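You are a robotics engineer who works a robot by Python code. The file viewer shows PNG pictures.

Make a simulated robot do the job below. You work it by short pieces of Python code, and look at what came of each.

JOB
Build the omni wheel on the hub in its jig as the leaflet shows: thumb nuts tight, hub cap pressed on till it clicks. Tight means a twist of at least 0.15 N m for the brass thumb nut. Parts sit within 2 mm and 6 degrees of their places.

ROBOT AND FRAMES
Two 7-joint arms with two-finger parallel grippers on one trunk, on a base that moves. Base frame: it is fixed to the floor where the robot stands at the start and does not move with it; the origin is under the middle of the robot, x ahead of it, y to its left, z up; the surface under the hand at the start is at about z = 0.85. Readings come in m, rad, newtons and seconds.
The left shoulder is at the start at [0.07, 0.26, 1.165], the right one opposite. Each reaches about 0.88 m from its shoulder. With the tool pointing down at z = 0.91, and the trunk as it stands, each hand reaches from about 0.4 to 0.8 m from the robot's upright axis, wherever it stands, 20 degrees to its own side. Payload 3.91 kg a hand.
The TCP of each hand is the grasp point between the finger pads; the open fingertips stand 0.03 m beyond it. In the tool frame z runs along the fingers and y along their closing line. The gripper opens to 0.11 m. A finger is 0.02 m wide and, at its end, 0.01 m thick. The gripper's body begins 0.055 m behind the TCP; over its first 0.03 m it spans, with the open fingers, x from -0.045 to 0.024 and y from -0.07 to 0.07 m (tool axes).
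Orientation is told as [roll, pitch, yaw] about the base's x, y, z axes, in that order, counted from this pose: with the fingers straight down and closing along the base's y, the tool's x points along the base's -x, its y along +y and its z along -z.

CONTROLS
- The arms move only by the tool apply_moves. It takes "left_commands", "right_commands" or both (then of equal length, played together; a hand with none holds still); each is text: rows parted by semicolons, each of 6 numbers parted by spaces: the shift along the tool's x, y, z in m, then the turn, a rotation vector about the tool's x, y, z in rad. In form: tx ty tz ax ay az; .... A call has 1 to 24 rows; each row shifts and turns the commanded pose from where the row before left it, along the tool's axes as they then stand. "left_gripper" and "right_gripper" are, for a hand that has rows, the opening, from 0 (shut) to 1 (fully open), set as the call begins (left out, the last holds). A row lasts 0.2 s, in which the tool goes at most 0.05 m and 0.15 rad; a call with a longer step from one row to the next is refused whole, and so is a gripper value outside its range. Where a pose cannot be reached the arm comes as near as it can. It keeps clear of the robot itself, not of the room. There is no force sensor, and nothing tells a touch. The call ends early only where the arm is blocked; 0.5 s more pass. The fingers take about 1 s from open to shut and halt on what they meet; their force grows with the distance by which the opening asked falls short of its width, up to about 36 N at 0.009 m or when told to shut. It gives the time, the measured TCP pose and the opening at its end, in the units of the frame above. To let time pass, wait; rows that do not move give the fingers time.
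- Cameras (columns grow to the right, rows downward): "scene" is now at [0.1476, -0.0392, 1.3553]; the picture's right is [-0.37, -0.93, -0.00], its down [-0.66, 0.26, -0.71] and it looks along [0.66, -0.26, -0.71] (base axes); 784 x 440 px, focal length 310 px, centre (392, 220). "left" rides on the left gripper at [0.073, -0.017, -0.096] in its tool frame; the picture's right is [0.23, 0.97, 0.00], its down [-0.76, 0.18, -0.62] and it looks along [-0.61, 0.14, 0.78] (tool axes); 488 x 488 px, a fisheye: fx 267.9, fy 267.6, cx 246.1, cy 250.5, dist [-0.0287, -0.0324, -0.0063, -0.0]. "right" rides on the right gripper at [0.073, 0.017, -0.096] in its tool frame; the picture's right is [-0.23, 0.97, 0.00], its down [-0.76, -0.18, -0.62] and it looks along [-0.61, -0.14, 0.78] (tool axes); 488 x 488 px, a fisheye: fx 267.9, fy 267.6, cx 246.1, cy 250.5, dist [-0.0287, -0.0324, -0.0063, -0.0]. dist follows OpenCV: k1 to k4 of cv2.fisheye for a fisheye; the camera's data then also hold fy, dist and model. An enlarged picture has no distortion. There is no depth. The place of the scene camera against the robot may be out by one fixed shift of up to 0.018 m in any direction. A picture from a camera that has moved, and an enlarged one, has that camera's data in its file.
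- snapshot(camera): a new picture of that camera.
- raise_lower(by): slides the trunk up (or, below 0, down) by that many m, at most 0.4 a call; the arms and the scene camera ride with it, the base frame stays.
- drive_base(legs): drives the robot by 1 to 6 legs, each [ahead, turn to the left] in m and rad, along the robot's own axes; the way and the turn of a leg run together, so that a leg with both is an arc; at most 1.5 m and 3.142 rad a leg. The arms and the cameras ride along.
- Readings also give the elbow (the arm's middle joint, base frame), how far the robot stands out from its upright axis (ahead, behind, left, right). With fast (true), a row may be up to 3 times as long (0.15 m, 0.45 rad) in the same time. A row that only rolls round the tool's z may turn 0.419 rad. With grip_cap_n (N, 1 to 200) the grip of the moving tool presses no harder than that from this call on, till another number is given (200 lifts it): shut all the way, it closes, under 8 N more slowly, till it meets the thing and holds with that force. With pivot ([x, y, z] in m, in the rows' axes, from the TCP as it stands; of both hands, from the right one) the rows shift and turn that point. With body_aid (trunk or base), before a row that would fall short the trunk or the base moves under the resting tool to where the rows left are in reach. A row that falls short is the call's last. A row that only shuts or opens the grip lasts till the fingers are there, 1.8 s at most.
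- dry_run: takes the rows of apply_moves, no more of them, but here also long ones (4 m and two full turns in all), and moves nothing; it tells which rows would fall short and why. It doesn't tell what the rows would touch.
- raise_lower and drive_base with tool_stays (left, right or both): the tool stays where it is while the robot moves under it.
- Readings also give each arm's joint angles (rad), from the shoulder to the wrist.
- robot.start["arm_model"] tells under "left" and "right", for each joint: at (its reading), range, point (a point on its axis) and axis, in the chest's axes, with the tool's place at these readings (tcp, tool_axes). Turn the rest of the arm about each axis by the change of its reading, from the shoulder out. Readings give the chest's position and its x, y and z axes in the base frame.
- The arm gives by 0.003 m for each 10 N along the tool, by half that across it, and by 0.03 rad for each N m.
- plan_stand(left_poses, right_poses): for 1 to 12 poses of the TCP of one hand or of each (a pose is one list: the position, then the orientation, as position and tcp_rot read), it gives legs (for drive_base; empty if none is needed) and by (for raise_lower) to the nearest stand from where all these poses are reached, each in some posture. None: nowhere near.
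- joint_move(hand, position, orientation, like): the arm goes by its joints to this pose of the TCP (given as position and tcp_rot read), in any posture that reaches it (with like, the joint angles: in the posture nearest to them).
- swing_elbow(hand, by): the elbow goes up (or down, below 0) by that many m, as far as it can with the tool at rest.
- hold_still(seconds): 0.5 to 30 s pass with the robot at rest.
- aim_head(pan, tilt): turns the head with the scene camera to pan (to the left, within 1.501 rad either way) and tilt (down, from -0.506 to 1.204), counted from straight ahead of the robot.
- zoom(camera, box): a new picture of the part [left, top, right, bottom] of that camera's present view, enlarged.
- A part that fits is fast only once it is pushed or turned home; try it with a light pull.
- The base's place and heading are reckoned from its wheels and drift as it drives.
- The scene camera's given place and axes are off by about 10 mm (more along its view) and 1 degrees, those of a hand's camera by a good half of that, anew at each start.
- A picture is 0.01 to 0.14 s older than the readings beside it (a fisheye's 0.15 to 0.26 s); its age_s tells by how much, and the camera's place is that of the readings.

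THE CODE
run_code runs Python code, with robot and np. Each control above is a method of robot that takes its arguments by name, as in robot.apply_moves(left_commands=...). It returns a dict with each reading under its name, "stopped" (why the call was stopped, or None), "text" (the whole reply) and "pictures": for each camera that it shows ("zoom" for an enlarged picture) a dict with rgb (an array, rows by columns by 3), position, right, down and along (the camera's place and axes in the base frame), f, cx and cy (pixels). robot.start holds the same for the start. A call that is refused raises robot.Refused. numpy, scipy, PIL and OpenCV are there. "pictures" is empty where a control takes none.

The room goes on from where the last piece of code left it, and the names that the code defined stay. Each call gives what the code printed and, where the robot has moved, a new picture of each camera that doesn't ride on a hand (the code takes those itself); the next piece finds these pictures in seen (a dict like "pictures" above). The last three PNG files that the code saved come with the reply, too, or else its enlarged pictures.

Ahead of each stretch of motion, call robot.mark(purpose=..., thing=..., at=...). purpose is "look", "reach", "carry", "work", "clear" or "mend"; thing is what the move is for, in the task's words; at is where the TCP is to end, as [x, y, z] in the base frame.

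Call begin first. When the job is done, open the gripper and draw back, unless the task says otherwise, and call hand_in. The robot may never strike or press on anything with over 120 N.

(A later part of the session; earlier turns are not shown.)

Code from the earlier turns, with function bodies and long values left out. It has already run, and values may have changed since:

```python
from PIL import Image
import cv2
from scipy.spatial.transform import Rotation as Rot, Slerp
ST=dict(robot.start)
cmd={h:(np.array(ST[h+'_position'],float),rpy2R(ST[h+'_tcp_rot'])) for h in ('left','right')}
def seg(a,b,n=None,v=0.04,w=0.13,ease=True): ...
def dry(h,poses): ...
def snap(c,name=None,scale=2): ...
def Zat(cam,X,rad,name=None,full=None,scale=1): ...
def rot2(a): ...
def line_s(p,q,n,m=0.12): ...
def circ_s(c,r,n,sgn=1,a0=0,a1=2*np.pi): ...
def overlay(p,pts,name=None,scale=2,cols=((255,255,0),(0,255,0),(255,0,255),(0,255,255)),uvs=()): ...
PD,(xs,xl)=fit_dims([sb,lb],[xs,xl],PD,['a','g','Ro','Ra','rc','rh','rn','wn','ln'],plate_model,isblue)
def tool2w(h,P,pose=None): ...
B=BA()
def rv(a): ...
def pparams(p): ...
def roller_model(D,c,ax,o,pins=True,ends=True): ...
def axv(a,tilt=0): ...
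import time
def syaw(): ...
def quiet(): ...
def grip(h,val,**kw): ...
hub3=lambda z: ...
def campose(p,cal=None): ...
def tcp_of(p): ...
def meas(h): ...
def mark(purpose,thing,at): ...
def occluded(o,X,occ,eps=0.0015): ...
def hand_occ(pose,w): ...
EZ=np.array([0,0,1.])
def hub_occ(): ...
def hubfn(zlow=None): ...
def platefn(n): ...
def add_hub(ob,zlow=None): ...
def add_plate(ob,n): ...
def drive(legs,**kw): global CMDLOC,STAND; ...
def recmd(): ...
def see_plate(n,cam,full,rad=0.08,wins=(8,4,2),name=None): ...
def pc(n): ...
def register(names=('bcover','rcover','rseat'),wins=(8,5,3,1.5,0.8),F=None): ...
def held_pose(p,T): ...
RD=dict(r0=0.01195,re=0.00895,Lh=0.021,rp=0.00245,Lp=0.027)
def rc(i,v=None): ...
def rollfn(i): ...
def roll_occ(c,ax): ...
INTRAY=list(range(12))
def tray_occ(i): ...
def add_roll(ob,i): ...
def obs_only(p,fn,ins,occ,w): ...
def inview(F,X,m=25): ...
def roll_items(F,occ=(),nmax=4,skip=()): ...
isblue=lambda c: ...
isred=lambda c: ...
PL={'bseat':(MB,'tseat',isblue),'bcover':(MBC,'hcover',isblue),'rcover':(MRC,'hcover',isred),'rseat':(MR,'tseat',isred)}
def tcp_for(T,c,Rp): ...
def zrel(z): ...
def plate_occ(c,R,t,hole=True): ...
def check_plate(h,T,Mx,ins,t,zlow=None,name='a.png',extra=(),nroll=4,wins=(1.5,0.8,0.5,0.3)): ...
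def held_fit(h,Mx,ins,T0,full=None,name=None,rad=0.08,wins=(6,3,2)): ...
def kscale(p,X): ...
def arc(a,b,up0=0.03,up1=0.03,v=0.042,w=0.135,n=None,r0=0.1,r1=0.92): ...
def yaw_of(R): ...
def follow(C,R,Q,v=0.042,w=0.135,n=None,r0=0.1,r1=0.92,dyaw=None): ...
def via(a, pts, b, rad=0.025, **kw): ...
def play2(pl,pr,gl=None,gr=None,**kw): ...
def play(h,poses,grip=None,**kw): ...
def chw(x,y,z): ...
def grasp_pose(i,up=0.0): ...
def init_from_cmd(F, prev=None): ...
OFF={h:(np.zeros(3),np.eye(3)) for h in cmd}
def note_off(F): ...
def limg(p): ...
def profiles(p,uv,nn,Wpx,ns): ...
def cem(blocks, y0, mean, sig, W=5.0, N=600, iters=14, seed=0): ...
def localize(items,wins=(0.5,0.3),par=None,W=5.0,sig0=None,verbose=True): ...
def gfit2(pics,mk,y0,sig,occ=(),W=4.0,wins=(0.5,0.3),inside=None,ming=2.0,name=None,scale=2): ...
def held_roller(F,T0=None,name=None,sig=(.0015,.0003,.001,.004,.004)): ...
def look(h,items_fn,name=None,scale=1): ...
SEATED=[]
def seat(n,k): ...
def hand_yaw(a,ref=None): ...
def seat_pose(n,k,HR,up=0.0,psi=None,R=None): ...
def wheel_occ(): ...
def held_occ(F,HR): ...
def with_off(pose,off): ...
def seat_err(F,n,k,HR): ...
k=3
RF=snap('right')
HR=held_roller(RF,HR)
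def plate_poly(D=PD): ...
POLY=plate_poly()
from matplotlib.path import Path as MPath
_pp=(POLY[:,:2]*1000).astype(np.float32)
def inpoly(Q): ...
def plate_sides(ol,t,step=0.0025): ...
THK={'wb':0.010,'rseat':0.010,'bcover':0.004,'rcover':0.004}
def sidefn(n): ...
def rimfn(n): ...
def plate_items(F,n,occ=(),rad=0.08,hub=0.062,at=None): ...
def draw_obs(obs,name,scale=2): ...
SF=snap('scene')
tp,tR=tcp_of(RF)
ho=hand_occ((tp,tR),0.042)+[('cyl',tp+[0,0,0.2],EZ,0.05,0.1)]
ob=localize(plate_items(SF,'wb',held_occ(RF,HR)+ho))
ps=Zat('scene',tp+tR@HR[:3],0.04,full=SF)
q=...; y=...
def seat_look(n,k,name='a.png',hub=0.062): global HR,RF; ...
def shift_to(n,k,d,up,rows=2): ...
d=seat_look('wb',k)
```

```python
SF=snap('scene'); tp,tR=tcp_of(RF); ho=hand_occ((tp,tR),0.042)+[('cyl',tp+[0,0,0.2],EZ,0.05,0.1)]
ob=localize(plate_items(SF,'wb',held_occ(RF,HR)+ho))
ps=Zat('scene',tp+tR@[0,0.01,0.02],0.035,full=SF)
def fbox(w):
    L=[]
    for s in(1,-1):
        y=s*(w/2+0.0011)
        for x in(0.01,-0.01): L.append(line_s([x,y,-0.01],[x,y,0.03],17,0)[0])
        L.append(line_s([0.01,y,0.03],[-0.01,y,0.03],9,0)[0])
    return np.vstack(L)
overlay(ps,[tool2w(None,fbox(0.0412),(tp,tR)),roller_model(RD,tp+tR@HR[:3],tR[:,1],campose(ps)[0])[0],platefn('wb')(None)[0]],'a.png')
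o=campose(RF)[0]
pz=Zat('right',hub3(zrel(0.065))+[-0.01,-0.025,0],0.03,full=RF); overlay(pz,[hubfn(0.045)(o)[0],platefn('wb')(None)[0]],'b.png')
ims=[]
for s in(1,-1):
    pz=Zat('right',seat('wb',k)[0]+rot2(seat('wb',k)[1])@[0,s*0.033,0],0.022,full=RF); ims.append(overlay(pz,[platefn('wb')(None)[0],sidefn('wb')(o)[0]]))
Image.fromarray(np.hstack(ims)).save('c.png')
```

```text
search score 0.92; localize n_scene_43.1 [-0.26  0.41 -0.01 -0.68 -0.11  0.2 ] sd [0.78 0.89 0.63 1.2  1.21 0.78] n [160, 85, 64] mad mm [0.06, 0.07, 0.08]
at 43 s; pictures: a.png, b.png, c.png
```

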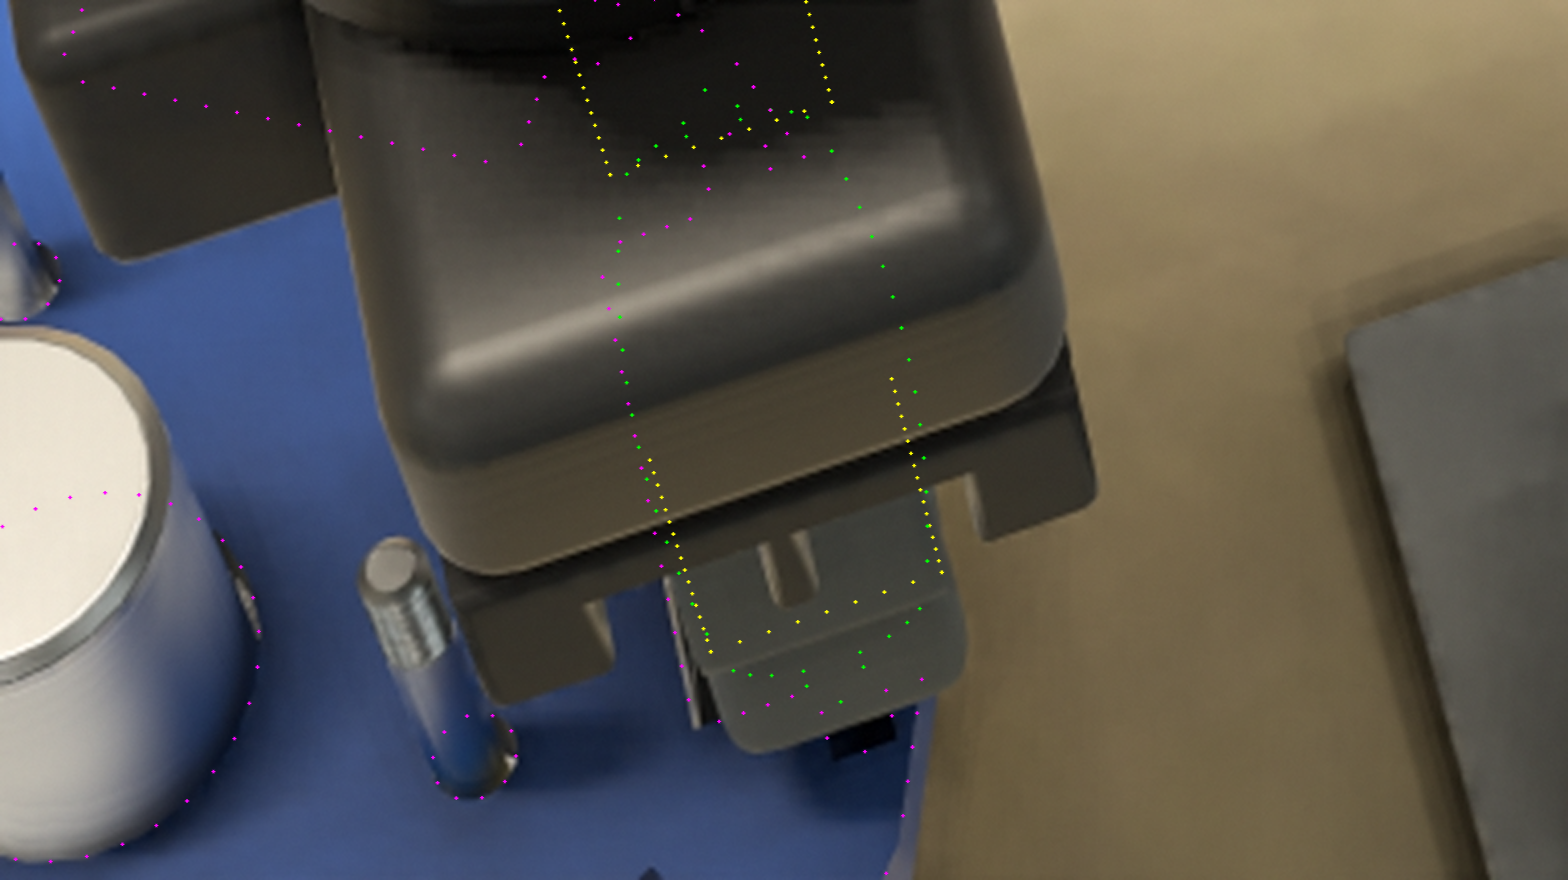

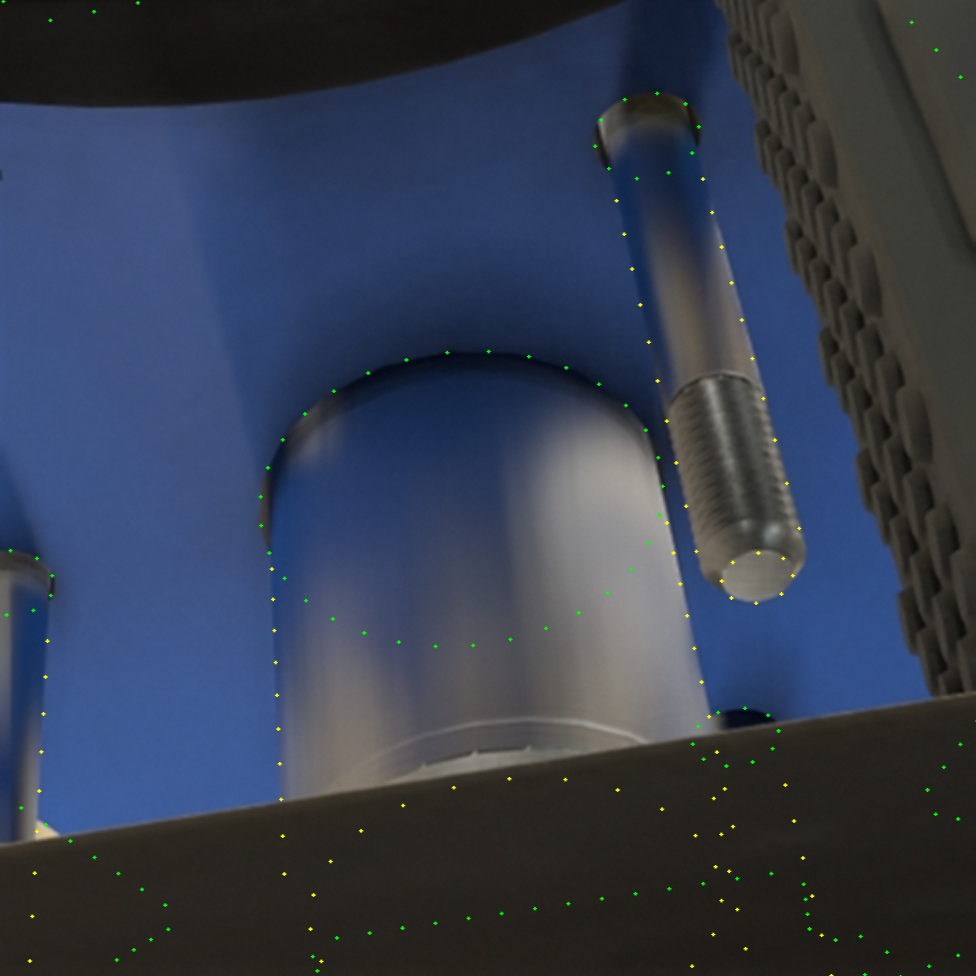

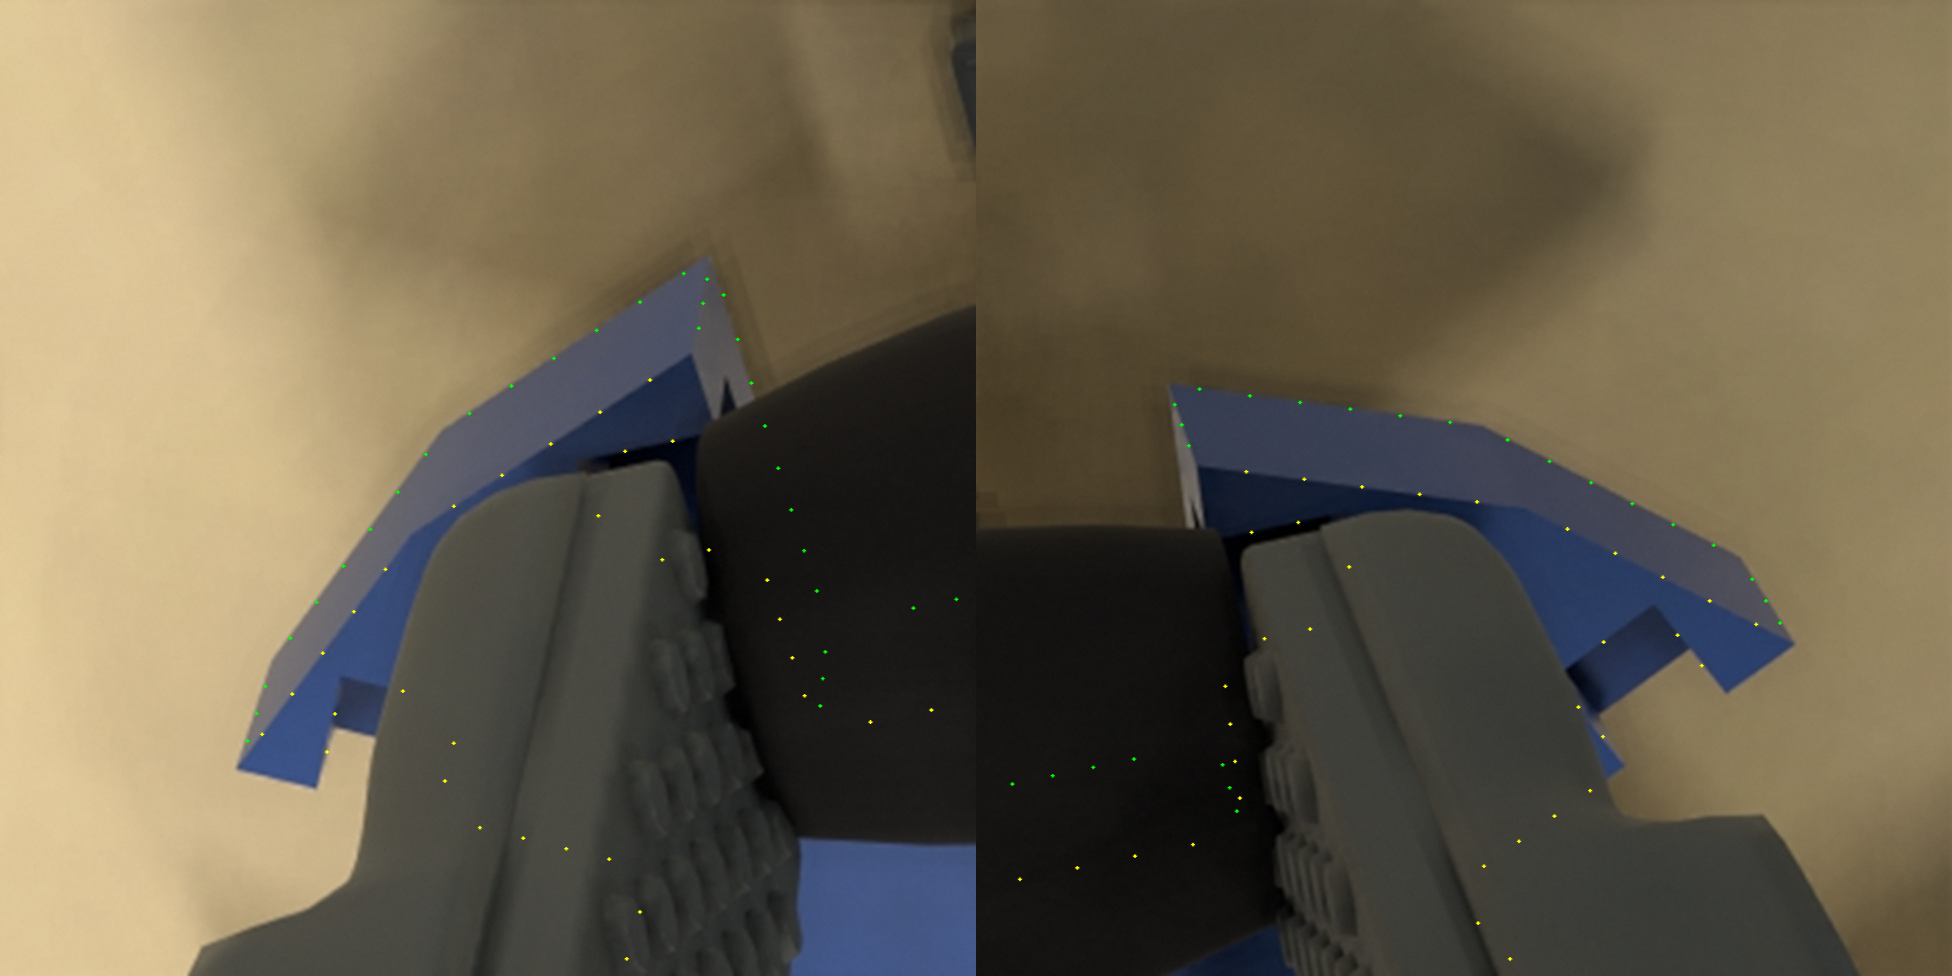

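```python
def seat_items(F,n,k,hub=0.05):
    c,a=seat(n,k); oc=wheel_occ()+held_occ(F,HR); it=[]
    for s in(1,-1):
        p=Zat('right',c+rot2(a)@[0,s*0.036,0],0.034,full=F); it+=[(p,platefn(n),PL[n][2],oc),(p,sidefn(n),None,oc)]
    p=Zat('right',pc(n)+[0,0,0.01],0.06,full=F); it+=[(p,platefn(n),PL[n][2],oc)]
    if hub: it+=[(p,hubfn(hub),None,oc)]
    return it
def seat_look(n,k,name='a.png',hub=0.05,refit=True):
    global RF,HR
    RF=snap('right'); init_from_cmd(RF)
    if refit: HR=held_roller(RF,HR)
    ob=localize(seat_items(RF,n,k,hub)); note_off(RF)
    if name: draw_obs(ob,name,1)
    return seat_err(RF,n,k,HR)
OFF['right']=(OFF['right'][0]*1,OFF['right'][1])
def init_from_cmd(F,wgt=0.7):
    pparams(F); h=F['cam']; B.v[F['nn']][:]=0; tp,tR=tcp_of(F); c,C=F['cmd']; d,dR=OFF[h]
    Rs=rot2(syaw()); n=np.r_[Rs.T@(c+d-tp),Rs.T@Rot.from_matrix(dR@C@tR.T).as_rotvec()]; B.v[F['nn']][:]=wgt*n
    B.pri[F['nn']]=(np.zeros(6),np.array([.002]*3+[.003,.003,.004]))
d=seat_look('wb',k,None)
p_=shift_to('wb',k,d,0.001,4); c,C=cmd['right']; p_[0]=(np.r_[p_[0][0][:2],c[2]-0.0015],C)
r=play('right',p_)
d=seat_look('wb',k)
```

```text
held roller mm/mrad [-0.58 -0.06 33.59 -0.76 -1.93] {'score': 0.89, 'n': [29], 'mad': 0.037, 'sd': [0.09, 0.08, 0.17, 2.39, 3.56]}
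search score 0.80; localize n_right_43.1 [-0.41 -1.2   3.51  2.63  1.07 -0.96] sd [0.05 0.08 0.11 1.78 1.03 0.7 ] n [9, 18, 11, 22, 34, 22] mad mm [0.04, 0.04, 0.08, 0.04, 0.1, 0.07]
true - cmd mm [-2.21 -0.29  3.85] mrad [6.5 0.  3.3]
roller - seat: radial -0.90 axial -0.54 up 14.35 mm; yaw 3.3 tilt -1.7 mrad
right t=44.1 pos [ 0.4974 -0.3424  0.9193] rpy [ 0.    -0.004  1.302] err mm [-2.0854  1.721   1.5874] rot err [ 0.0039 -0.0011  0.0043] w 0.0412 q [1.393, 0.023, -2.026, 1.515, -1.1, -0.152, 1.545]
held roller mm/mrad [-0.32  0.07 33.07 -0.86 -2.3 ] {'score': 0.69, 'n': [29], 'mad': 0.061, 'sd': [0.1, 0.08, 0.18, 2.43, 3.58]}
search score 0.82; localize n_right_44.1 [-0.84 -2.08  3.31 -1.38  3.76  1.66] sd [0.06 0.09 0.16 2.59 1.35 1.02] n [0, 3, 6, 8, 23, 12] mad mm [None, 0.0, 0.14, 0.02, 0.09, 0.11]
true - cmd mm [-2.92 -0.36  4.9 ] mrad [2.5 2.7 5.9]
roller - seat: radial 0.66 axial -0.83 up 2.56 mm; yaw 5.9 tilt -3.3 mrad
at 44 s; pictures: scene, a.png
```

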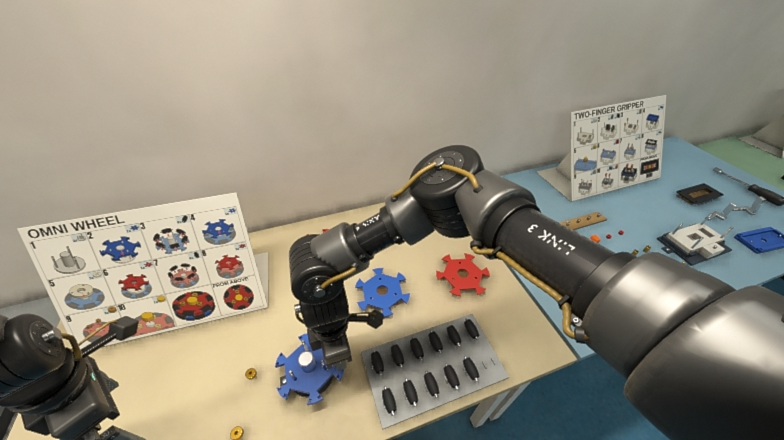

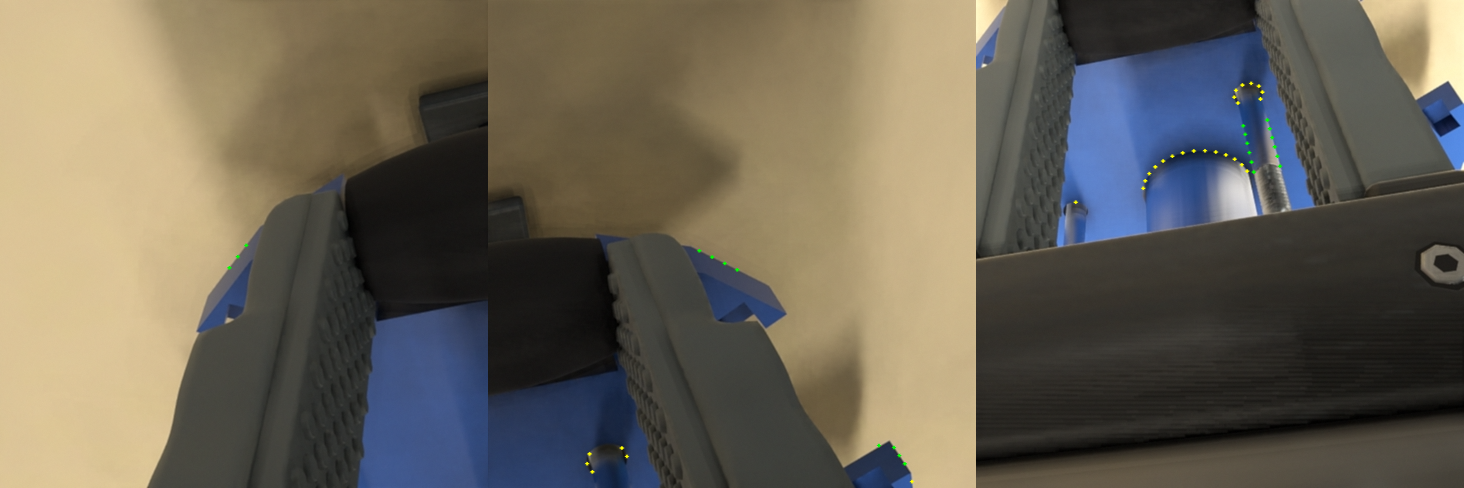

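```python
OPEN=0.052/0.11
mark('clear','roller 1',cmd['right'][0]+[0,0,0.04])
grip('right',OPEN)
def check_seated(F,n,k,name='a.png',occ=()):
    c,a=seat(n,k); p=Zat(F['cam'],c,0.042,full=F)
    mk=lambda y,o: roller_model(RD,c+rot2(a)@y[:3],rot2(a)@np.array([-y[3],1,y[4]]),o)
    y,q=gfit2([p],mk,np.zeros(5),[.001,.001,.0015,.01,.02],occ=hub_occ()+plate_occ(pc(n),rot2(B.v[n][2]),0.01)+list(occ),name=name)
    print('seated? radial, axial, up mm, yaw, tilt mrad',np.round(y*1000,2),q); return y
RF=snap('right'); init_from_cmd(RF); ob=localize(seat_items(RF,'wb',k)); note_off(RF)
y=check_seated(RF,'wb',k)
```

```text
right t=44.9 pos [ 0.4978 -0.3427  0.9188] rpy [ 0.    -0.006  1.302] err mm [-1.6843  1.4224  1.0874] rot err [ 0.0058 -0.0016  0.0043] w 0.0519 q [1.393, 0.023, -2.026, 1.515, -1.098, -0.154, 1.543]
search score 0.61; localize n_right_44.9 [-0.22 -1.76  0.16 -3.45 -0.94 -1.21] sd [0.09 0.1  0.23 2.35 1.97 1.84] n [3, 1, 5, 2, 23, 9] mad mm [0.17, 0.07, 0.2, 0.01, 0.13, 0.1]
true - cmd mm [-1.89 -0.34  1.25] mrad [ 2.3 -2.5  3.1]
seated? radial, axial, up mm, yaw, tilt mrad [-0.74 -0.66 -0.9  -3.25 -6.48] {'score': 0.73, 'n': [40], 'mad': 0.047, 'sd': [0.07, 0.03, 0.13, 4.38, 7.63]}
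at 45 s; pictures: scene, a.png
```

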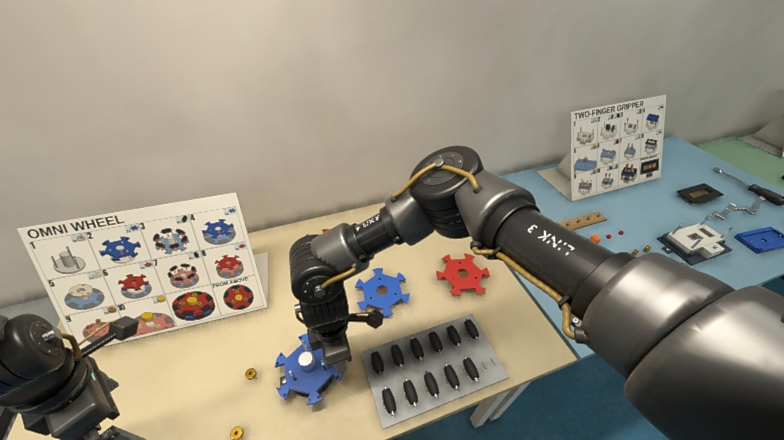

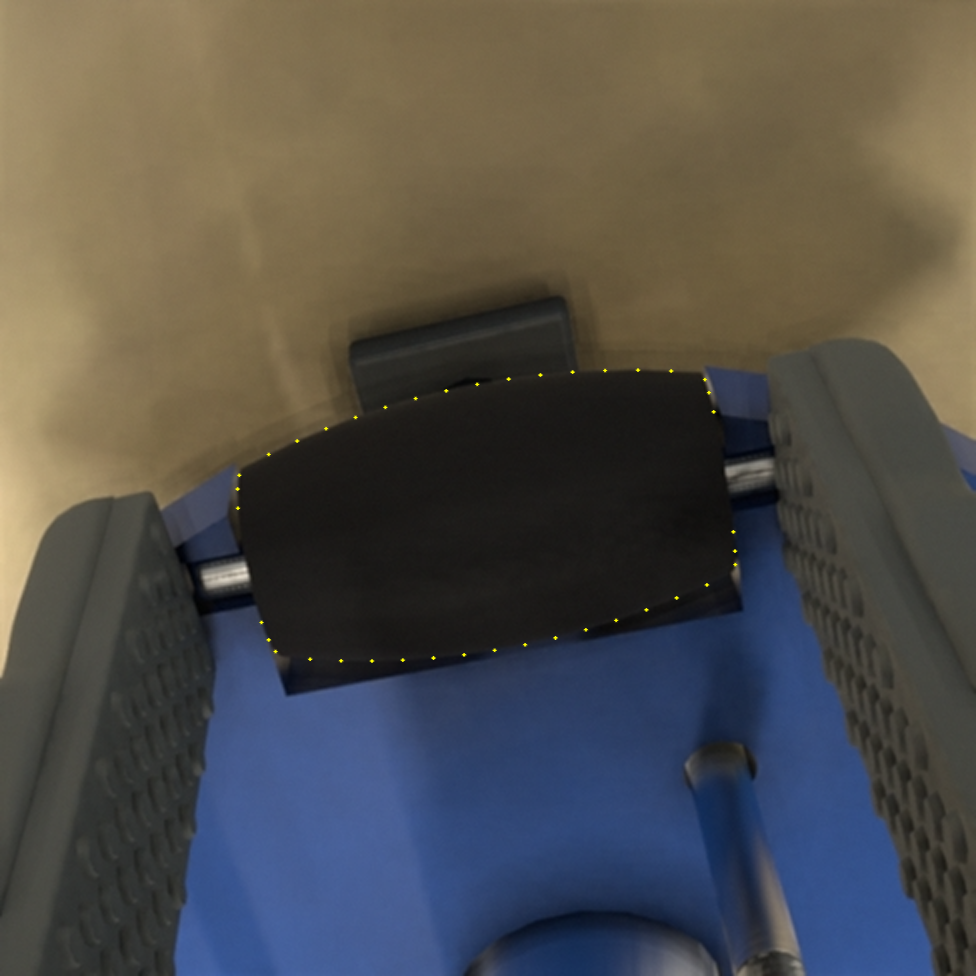

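```python
SEATED.append((seat('wb',3)[0],axv(seat('wb',3)[1]+np.pi/2)))
SAMP={'right':[],'left':[]}
def feat(pose): 
    y=yaw_of(pose[1]); y=(y+1.5)%(2*np.pi)-1.5; return np.r_[pose[0]/0.25,y/2.0]
def add_samp(h,pose,d,rot): SAMP[h].append((feat(pose),np.r_[d,rot]))
add_samp('right',grasp_pose(0),[-0.0009,-0.0033,-0.0008],[-0.002,0.003,0.001])
add_samp('right',seat_pose('wb',3,HR,0.014),[-0.002,-0.0007,0.0035],[0.004,0.0015,0.003])
def pred_off(h,pose):
    if not SAMP[h]: return OFF[h]
    Fm=np.array([s[0] for s in SAMP[h]]); Y=np.array([s[1] for s in SAMP[h]]); f=feat(pose)
    kf=lambda A,Bm: np.exp(-0.5*((A[:,None]-Bm[None])**2).sum(2)); m=Y.mean(0)
    y=m+kf(f[None],Fm)[0]@np.linalg.solve(kf(Fm,Fm)+0.08*np.eye(len(Fm)),Y-m)
    return y[:3],rv(y[3:])
def keep(F):
    h=F['cam']; tp,tR=tcp_of(F); c,C=F['cmd']; add_samp(h,(tp,tR),tp-c,Rot.from_matrix(tR@C.T).as_rotvec())
def aim(h,pose,rotgain=0.7):
    d,dR=pred_off(h,pose); OFF[h]=(d,dR); return pose[0]-d,rv(-rotgain*Rot.from_matrix(dR).as_rotvec())@pose[1]
def hub_clear(a,b,rad):
    # does the straight way from a to b come within rad of a stud or the boss?
    x=B.v['hub']; P=[x[:2]+0.036*np.array([np.cos(x[2]+j*2*np.pi/3),np.sin(x[2]+j*2*np.pi/3)]) for j in range(3)]+[x[:2]]
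    t=np.linspace(0,1,60)[:,None]; L=a[:2]*(1-t)+b[:2]*t
    return min(np.linalg.norm(L-q,axis=1).min()-r_ for q,r_ in zip(P,(.003,.003,.003,.015)))>rad
def goto_roller(i,zc):
    g=aim('right',grasp_pose(i,0.0006)); c=cmd['right'][0]
    path=via(cmd['right'],[np.r_[c[:2],zc],np.r_[g[0][:2],0.945]],g,r0=0.2,r1=0.8)
    path=path[:-1]+[(0.5*(path[-2][0]+g[0])*[0,0,1]+g[0]*[1,1,0]-[0,0,0.002],g[1]),g]
    return path
def grasp_check(i):
    global RF
    RF,ob=look('right',lambda F:roll_items(F,(),3)); keep(RF); tp,tR=tcp_of(RF); e=(rc(i)-tp)@tR*1000; print('roller in tool',e); return e
i=1; path=goto_roller(i,0.962); print(np.array([p for p,R in path]))
mark('reach','roller 2',grasp_pose(i)[0])
r=play('right',path); e=grasp_check(i)
SF=snap('scene'); ob=localize(plate_items(SF,'wb')); y=check_seated(SF,'wb',3)
```

```text
[[ 0.4995 -0.3441  0.9361]
 [ 0.4932 -0.3519  0.9551]
 [ 0.4748 -0.3747  0.9597]
 [ 0.4511 -0.4041  0.9574]
 [ 0.4235 -0.4383  0.9548]
 [ 0.3946 -0.4742  0.9521]
 [ 0.367  -0.5084  0.9495]
 [ 0.3432 -0.5378  0.9472]
 [ 0.3253 -0.5601  0.9406]
 [ 0.3198 -0.5669  0.9203]
 [ 0.3197 -0.5671  0.9091]
 [ 0.3197 -0.5671  0.9019]]
right t=47.7 pos [ 0.3201 -0.5688  0.9033] rpy [-0.001 -0.004  1.303] err mm [ 0.4196 -1.7542  1.4004] rot err [ 0.0028 -0.0001  0.0033] w 0.0521 q [1.335, 0.749, -2.168, 2.131, -0.97, -0.529, 1.316]
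search score 0.69; localize n_right_47.7 [ 0.14 -1.54  2.46 -1.22 -0.05 -0.42] sd [0.05 0.1  0.11 1.59 1.31 0.76] n [45, 46, 39] mad mm [0.03, 0.04, 0.04]
true - cmd mm [ 0.57 -3.29  3.86] mrad [ 1.6 -0.1  2.9]
roller in tool [ 0.1723  1.7252 38.2266]
search score 0.90; localize n_scene_47.7 [ 0.02  0.65 -0.31 -3.11 -0.18  4.95] sd [0.78 0.83 0.59 1.11 1.23 0.79] n [247, 99, 123] mad mm [0.07, 0.1, 0.15]
seated? radial, axial, up mm, yaw, tilt mrad [-0.4  -0.07 -0.53 -2.71 -5.08] {'score': 0.85, 'n': [33], 'mad': 0.044, 'sd': [0.03, 0.38, 0.85, 2.06, 14.79]}
at 48 s; pictures: scene, a.png
```

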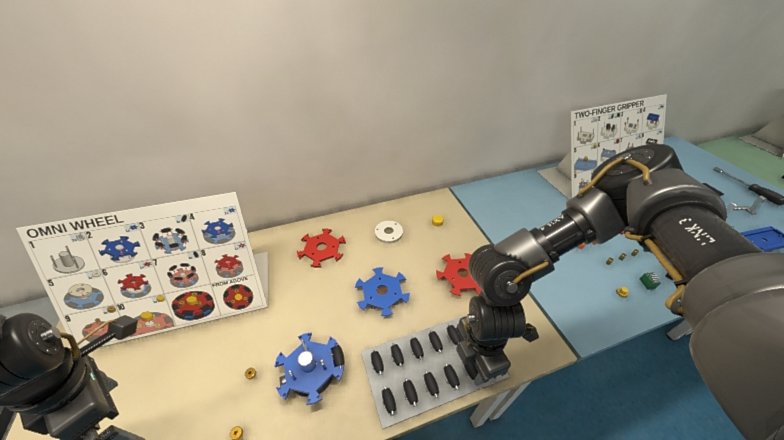

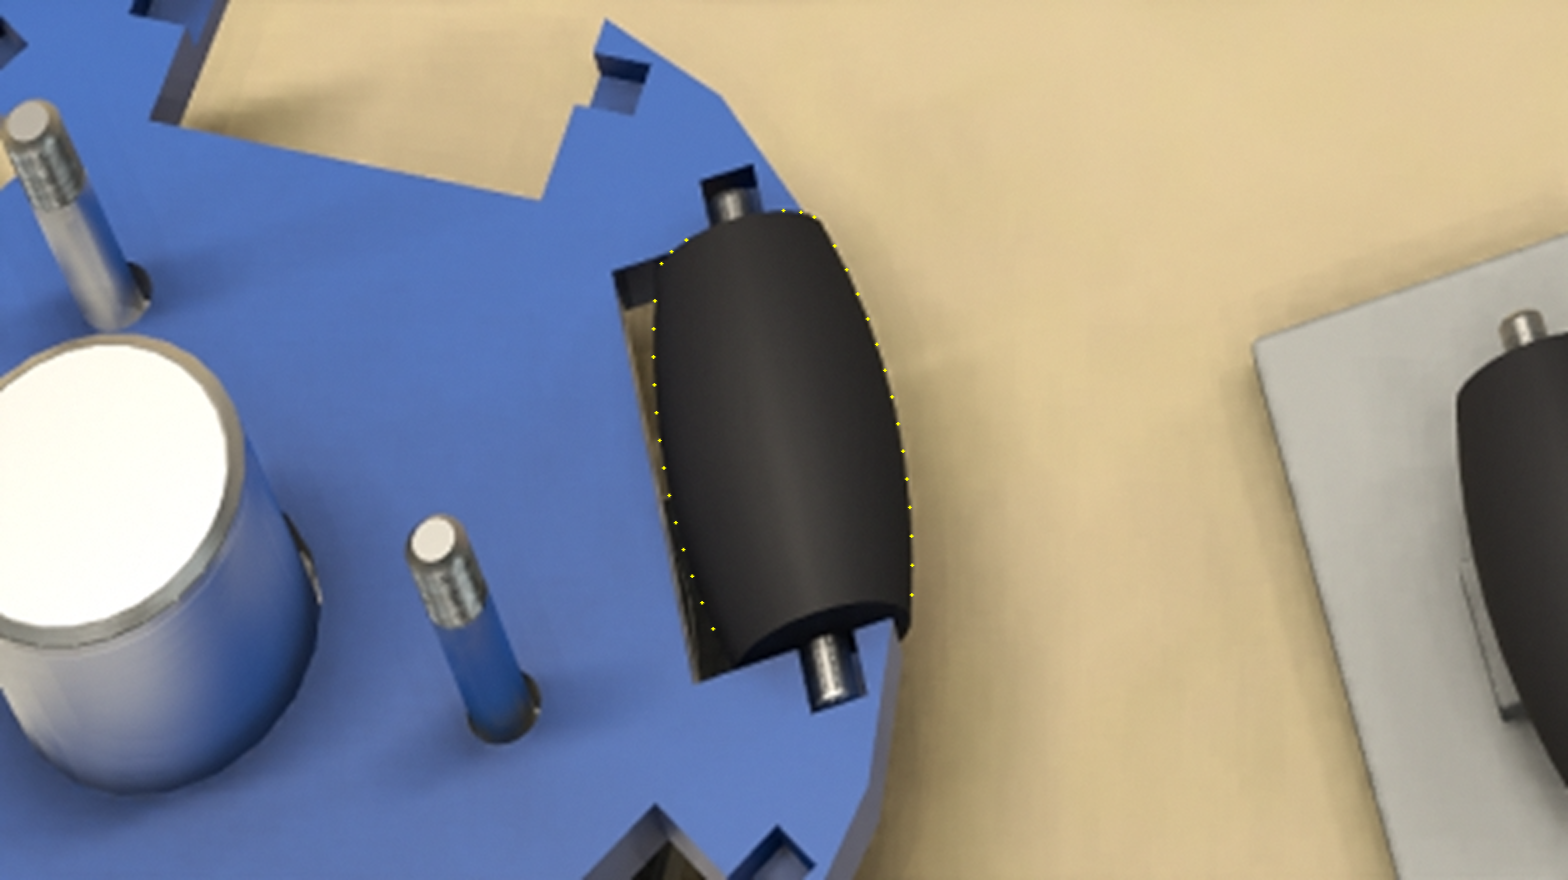

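```python
LOG=[]
def logit(tagn,F):
    h=F['cam']; tp,tR=tcp_of(F); c,C=F['cmd']; m,M_=meas(h)
    LOG.append((tagn,ST['clock'],(tp-c)*1000,(m-c)*1000,Rot.from_matrix(tR@C.T).as_rotvec()*1000,ST['chest position'][2],ST[h+'_joint angles']))
def finish_grasp(i,e):
    global RF,HR
    for it in range(3):
        if 33.0<e[2]<35.0 and abs(e[1])<2.0 and abs(e[0])<2.0: break
        tp,tR=tcp_of(RF); d=grasp_pose(i,0.0004)[0]-tp; c,C=cmd['right']
        play('right',[(c+d*[1,1,0.5],C),(c+d,C)] if abs(d[2])>0.003 else [(c+d,C)]); e=grasp_check(i); logit('pick',RF)
    else:
        print('not aligned'); return False
    grip('right',0,grip_cap_n=16); w=ST['right_grip_width']
    RF=snap('right'); init_from_cmd(RF); HR=held_roller(RF,[e[0]/1000,0,e[2]/1000,0,0])
    ok=0.040<w<0.0425
    if ok: INTRAY.remove(i)
    return ok
def aim(h,pose,rotgain=0.7,mix=0.5):
    d,dR=pred_off(h,pose); d=np.r_[d[:2],OFF[h][0][2]]; OFF[h]=(d,dR)
    return pose[0]-d,rv(-rotgain*Rot.from_matrix(dR).as_rotvec())@pose[1]
def carry_roller(n,k,psi=None,up=0.017):
    hov=seat_pose(n,k,HR,up,psi); g=aim('right',hov); c=cmd['right'][0]; top=pc(n)[2]
    low=hub_clear(c,hov[0],0.036) or k==3
    zc=(top+0.010+0.012+0.034+0.016) if low else zrel(0.082)+0.012+0.034+0.014
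    zc=max(zc,g[0][2]+0.025)
    mid=c[:2]+(g[0][:2]-c[:2])*0.5
    pts=[np.r_[c[:2],0.955]]+([np.r_[mid,zc]] if zc>0.975 else [])+[np.r_[g[0][:2],zc]]
    path=via(cmd['right'],pts,g,r0=0.12,r1=0.85); return path
def clearance(path,start,HRr=None,w=0.052,parts=None):
    # least gap between the fingers (and a held roller) and the studs, boss, plate and rollers along the rows
    x=B.v['hub']; P=[]
    for j in range(3):
        q=x[:2]+0.036*np.array([np.cos(x[2]+j*2*np.pi/3),np.sin(x[2]+j*2*np.pi/3)])
        for z in np.arange(0.04,0.0821,0.004): P+=list(circ_s([*q,zrel(z)],0.003,6)[0])
    for z in np.arange(0.04,0.0781,0.004): P+=list(circ_s([*x[:2],zrel(z)],0.015,16)[0])
    for c,ax in SEATED+[(rc(j),axv(B.v[f'r{j}'][2])) for j in INTRAY if j!=parts]:
        e2=np.cross(EZ,ax)
        for s in np.linspace(-0.021,0.021,7):
            for t in np.linspace(0,np.pi,7): P.append(c+s*ax+(0.012-0.003*(s/0.021)**2)*(np.cos(t)*e2+np.sin(t)*EZ))
    P=np.array(P); best=(9,None); prev=start
    for j,(p,R) in enumerate(path):
        for p_,R_ in seg(prev,(p,R),n=4,ease=False):
            L=(P-p_)@R_; dd=[]
            for s in(1,-1): dd.append(np.linalg.norm(np.maximum(np.abs(L-[0,s*(w/2+0.005),-0.01])-[0.01,0.005,0.04],0),axis=1).min()); dd.append(np.linalg.norm(np.maximum(np.abs(L-[0,s*(w/2+0.008),-0.02])-[0.01,0.008,0.032],0),axis=1).min())
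            if HRr is not None:
                Lr=L-HRr[:3]; dd.append(np.hypot(np.maximum(np.hypot(Lr[:,0],Lr[:,2])-0.012,0),np.maximum(np.abs(Lr[:,1])-0.021,0)).min())
            if min(dd)<best[0]: best=(min(dd),j)
        prev=(p,R)
    return round(best[0]*1000,1),best[1],len(path)
logit('pick',RF)
if finish_grasp(1,e):
    k=4; path=carry_roller('wb',k); print(clearance(path,cmd['right'],HR,0.042)); print(np.array([np.r_[p,yaw_of(R)] for p,R in path])); _=dry('right',path)
quiet()
```

```text
right t=48.4 pos [ 0.3195 -0.5667  0.9005] rpy [-0.001 -0.005  1.302] err mm [ 1.4435 -0.0323  2.8297] rot err [ 0.0038 -0.0003  0.0023] w 0.0521 q [1.326, 0.745, -2.169, 2.129, -0.967, -0.536, 1.314]
search score 0.79; localize n_right_48.4 [-1.15 -2.   -0.84 -1.16  0.48  2.03] sd [0.04 0.09 0.12 1.58 1.33 0.78] n [46, 46, 38] mad mm [0.04, 0.06, 0.05]
true - cmd mm [ 0.3  -2.04  1.99] mrad [2.6 0.1 4.3]
roller in tool [ 1.2625 -0.5602 32.1179]
right t=49.3 pos [ 0.3187 -0.5697  0.9004] rpy [-0.001 -0.005  1.302] err mm [ 0.3843 -1.7798  0.8516] rot err [ 0.0038 -0.0003  0.0023] w 0.0521 q [1.33, 0.752, -2.168, 2.129, -0.967, -0.532, 1.309]
search score 0.79; localize n_right_49.3 [-0.44 -0.21 -0.11 -1.54  2.39 -1.74] sd [0.04 0.09 0.11 1.56 1.34 0.78] n [44, 46, 36] mad mm [0.05, 0.05, 0.06]
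true - cmd mm [-0.05 -1.99  0.74] mrad [2.2 2.  0.6]
roller in tool [ 0.0484 -0.383  32.7552]
right t=49.9 pos [ 0.3188 -0.569   0.9016] rpy [-0.001 -0.005  1.302] err mm [ 0.1285 -1.0303  0.807 ] rot err [ 0.0038 -0.0003  0.0023] w 0.0521 q [1.332, 0.75, -2.168, 2.131, -0.97, -0.532, 1.314]
search score 0.83; localize n_right_49.9 [-0.07 -1.33 -0.35 -0.19 -0.01  0.97] sd [0.04 0.09 0.11 1.54 1.32 0.77] n [46, 46, 36] mad mm [0.04, 0.05, 0.05]
true - cmd mm [ 0.07 -2.36  0.45] mrad [ 3.6 -0.3  3.3]
roller in tool [-0.1625  0.25   33.7151]
not aligned
at 50 s; pictures: scene, q.png
```

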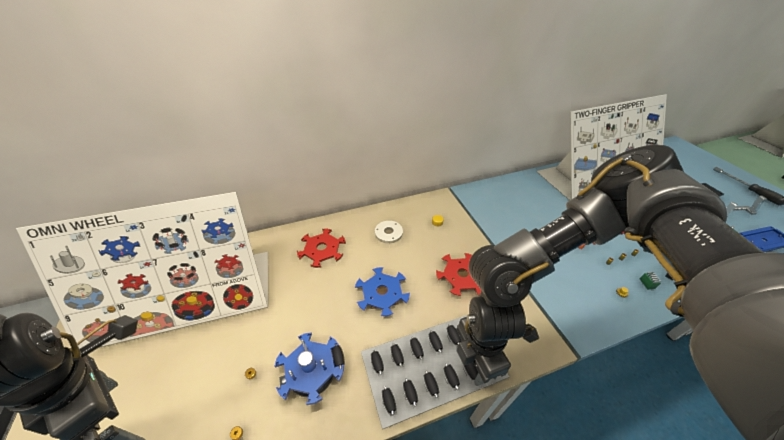

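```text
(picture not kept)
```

```python
ST['clock']+=0.01
e=grasp_check(1); print(RF['age_s'])
for l in LOG: print(l)
print((RF['given'][0]-RF['position'])*1000)
quiet()
```

```text
search score 0.83; localize n_right_49.9 [-0.06 -1.34 -0.2  -0.02  1.27  0.97] sd [0.04 0.09 0.11 1.53 1.31 0.76] n [45, 46, 39] mad mm [0.03, 0.03, 0.05]
true - cmd mm [ 0.07 -2.37  0.61] mrad [3.8 0.9 3.3]
roller in tool [-0.1819  0.216  33.8701]
0.26
('pick', 47.7, array([ 0.5693, -3.2927,  3.8632]), array([ 0.4196, -1.7542,  1.4004]), array([ 1.5981, -0.1203,  2.8933]), 1.3727, [1.335, 0.749, -2.168, 2.131, -0.97, -0.529, 1.316])
('pick', 48.4, array([ 0.2993, -2.0373,  1.9851]), array([ 1.4435, -0.0323,  2.8297]), array([2.6174, 0.1473, 4.3407]), 1.3728, [1.326, 0.745, -2.169, 2.129, -0.967, -0.536, 1.314])
('pick', 49.3, array([-0.054 , -1.9881,  0.7406]), array([ 0.3843, -1.7798,  0.8516]), array([2.2288, 2.0454, 0.5712]), 1.3726, [1.33, 0.752, -2.168, 2.129, -0.967, -0.532, 1.309])
('pick', 49.9, array([ 0.0679, -2.3579,  0.4548]), array([ 0.1285, -1.0303,  0.807 ]), array([ 3.5915, -0.3442,  3.2832]), 1.3727, [1.332, 0.75, -2.168, 2.131, -0.97, -0.532, 1.314])
[-0.904   0.9003  0.7832]
at 50 s; pictures: q.png
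```

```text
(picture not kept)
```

```python
for s in SAMP['right']: s[1][2]=0.0006
def go(h,path,dwell=2,grip=None,**kw):
    r=play(h,path+[path[-1]]*dwell,grip,**kw); time.sleep(0.6); return r
def aim(h,pose,rotgain=0.7):
    d,dR=pred_off(h,pose); OFF[h]=(d,dR); return pose[0]-d,rv(-rotgain*Rot.from_matrix(dR).as_rotvec())@pose[1]
def finish_grasp(i,e):
    global RF,HR
    good=lambda e: 32.9<e[2]<35.2 and abs(e[1])<2.2 and abs(e[0])<2.2
    for it in range(2):
        if good(e): break
        tp,tR=tcp_of(RF); d=grasp_pose(i,0.0004)[0]-tp; c,C=cmd['right']
        go('right',[(c+d,C)]); e=grasp_check(i); logit('pick',RF)
    if not good(e): print('not aligned'); return False
    grip('right',0,grip_cap_n=16); w=ST['right_grip_width']
    RF=snap('right'); init_from_cmd(RF); HR=held_roller(RF,[e[0]/1000,0,e[2]/1000,0,0])
    ok=0.040<w<0.0425
    if ok: INTRAY.remove(i)
    return ok
if finish_grasp(1,e):
    k=4; path=carry_roller('wb',k,up=0.015); print(clearance(path,cmd['right'],HR,0.042)); print(np.array([np.r_[p,yaw_of(R)] for p,R in path])); _=dry('right',path)
quiet()
```

```text
right t=51.2 pos [ 0.3191 -0.5689  0.9015] rpy [ 0.001 -0.005  1.302] err mm [ 0.4281 -0.9292  0.707 ] rot err [0.0043 0.0016 0.0023] w 0.0413 q [1.332, 0.75, -2.166, 2.129, -0.97, -0.529, 1.312]
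held roller mm/mrad [-0.13  0.02 33.9   0.31 -0.58] {'score': 0.91, 'n': [32], 'mad': 0.037, 'sd': [0.09, 0.06, 0.16, 2.31, 3.49]}
(np.float64(16.5), 13, 14)
[[ 0.3187 -0.568   0.9184  1.3033]
 [ 0.3196 -0.5671  0.9385  1.336 ]
 [ 0.3314 -0.5553  0.9563  1.438 ]
 [ 0.3524 -0.5343  0.9654  1.5401]
 [ 0.3781 -0.5087  0.9733  1.6422]
 [ 0.4071 -0.4797  0.9823  1.7443]
 [ 0.4382 -0.4487  0.9904  1.8464]
 [ 0.4698 -0.4172  0.9923  1.9484]
 [ 0.4995 -0.3876  0.9923  2.0505]
 [ 0.5258 -0.3613  0.9923  2.1526]
 [ 0.5477 -0.3394  0.9913  2.2547]
 [ 0.5587 -0.3285  0.9729  2.3466]
 [ 0.5603 -0.3269  0.9529  2.3466]
 [ 0.5603 -0.3269  0.9353  2.3466]]
every row is in reach
at 51 s; pictures: scene, q.png
```

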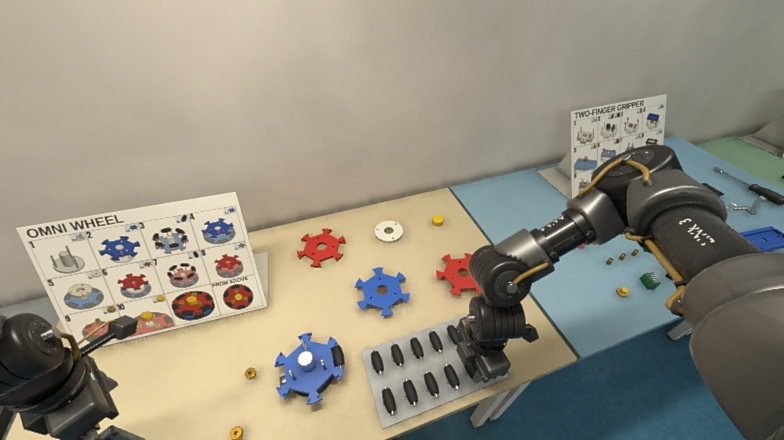

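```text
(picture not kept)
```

```python
def follow(C,R,Q,v=0.042,w=0.135,n=None,r0=0.1,r1=0.92,ease=0.72):
    L=np.r_[0,np.cumsum(np.linalg.norm(np.diff(C,axis=0),axis=1))]; rvv=Rot.from_matrix(Q@R.T).as_rotvec(); ang=np.linalg.norm(rvv)
    wmax=0.3 if ang>0 and abs(rvv[2])/ang>0.9999 and False else w*1.08
    for m in range(n or 2,80):
        s=np.arange(0,m+1)/m; s=s-ease*np.sin(2*np.pi*s)/(2*np.pi)
        pts=np.array([np.interp(s*L[-1],L,C[:,k]) for k in range(3)]).T
        u=np.clip((np.arange(0,m+1)/m-r0)/(r1-r0),0,1)
        if np.linalg.norm(np.diff(pts,axis=0),axis=1).max()<=v*1.15 and np.diff(u).max()*ang<=wmax: break
    return [(pts[i],rv(rvv*u[i])@R) for i in range(1,m+1)]
path=carry_roller('wb',k,up=0.015); print(clearance(path,cmd['right'],HR,0.042))
mark('carry','roller 2 to the blue plate',seat_pose('wb',k,HR)[0])
r=go('right',path,1); d=seat_look('wb',k); logit('hover',RF)
time.sleep(1.0); ST['clock']+=0.01; d=seat_look('wb',k)
```

```text
(np.float64(16.5), 15, 16)
right t=55.0 pos [ 0.5582 -0.3277  0.9368] rpy [-0.002  0.004  2.344] err mm [-2.085  -0.8057  1.5168] rot err [ 0.001  -0.0031  0.0011] w 0.0413 q [1.44, -0.11, -2.11, 1.227, -1.033, 0.044, 0.389]
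held roller mm/mrad [-0.27  0.07 34.18  1.   -0.36] {'score': 0.92, 'n': [33], 'mad': 0.028, 'sd': [0.09, 0.06, 0.16, 2.29, 3.48]}
search score 0.77; localize n_right_55.0 [ 0.01  0.29 -0.26  4.01 -0.31  4.48] sd [0.07 0.1  0.11 1.79 1.44 0.91] n [13, 9, 7, 17, 26, 26] mad mm [0.09, 0.06, 0.11, 0.03, 0.16, 0.12]
true - cmd mm [-2.08 -0.52  1.25] mrad [ 5.  -3.4  5.5]
roller - seat: radial -0.67 axial 0.26 up 15.37 mm; yaw 3.5 tilt 5.0 mrad
held roller mm/mrad [-0.27  0.   34.17  1.08 -0.64] {'score': 0.88, 'n': [29], 'mad': 0.03, 'sd': [0.09, 0.09, 0.17, 2.35, 3.57]}
search score 0.75; localize n_right_55.0 [ 0.02  0.3  -0.29  3.83  0.75  4.47] sd [0.07 0.09 0.12 1.67 1.47 0.9 ] n [12, 10, 10, 18, 27, 26] mad mm [0.06, 0.07, 0.1, 0.05, 0.17, 0.11]
true - cmd mm [-2.07 -0.51  1.22] mrad [ 4.8 -2.4  5.5]
roller - seat: radial -0.68 axial 0.31 up 15.35 mm; yaw 3.5 tilt 4.2 mrad
at 55 s; pictures: scene, a.png
```

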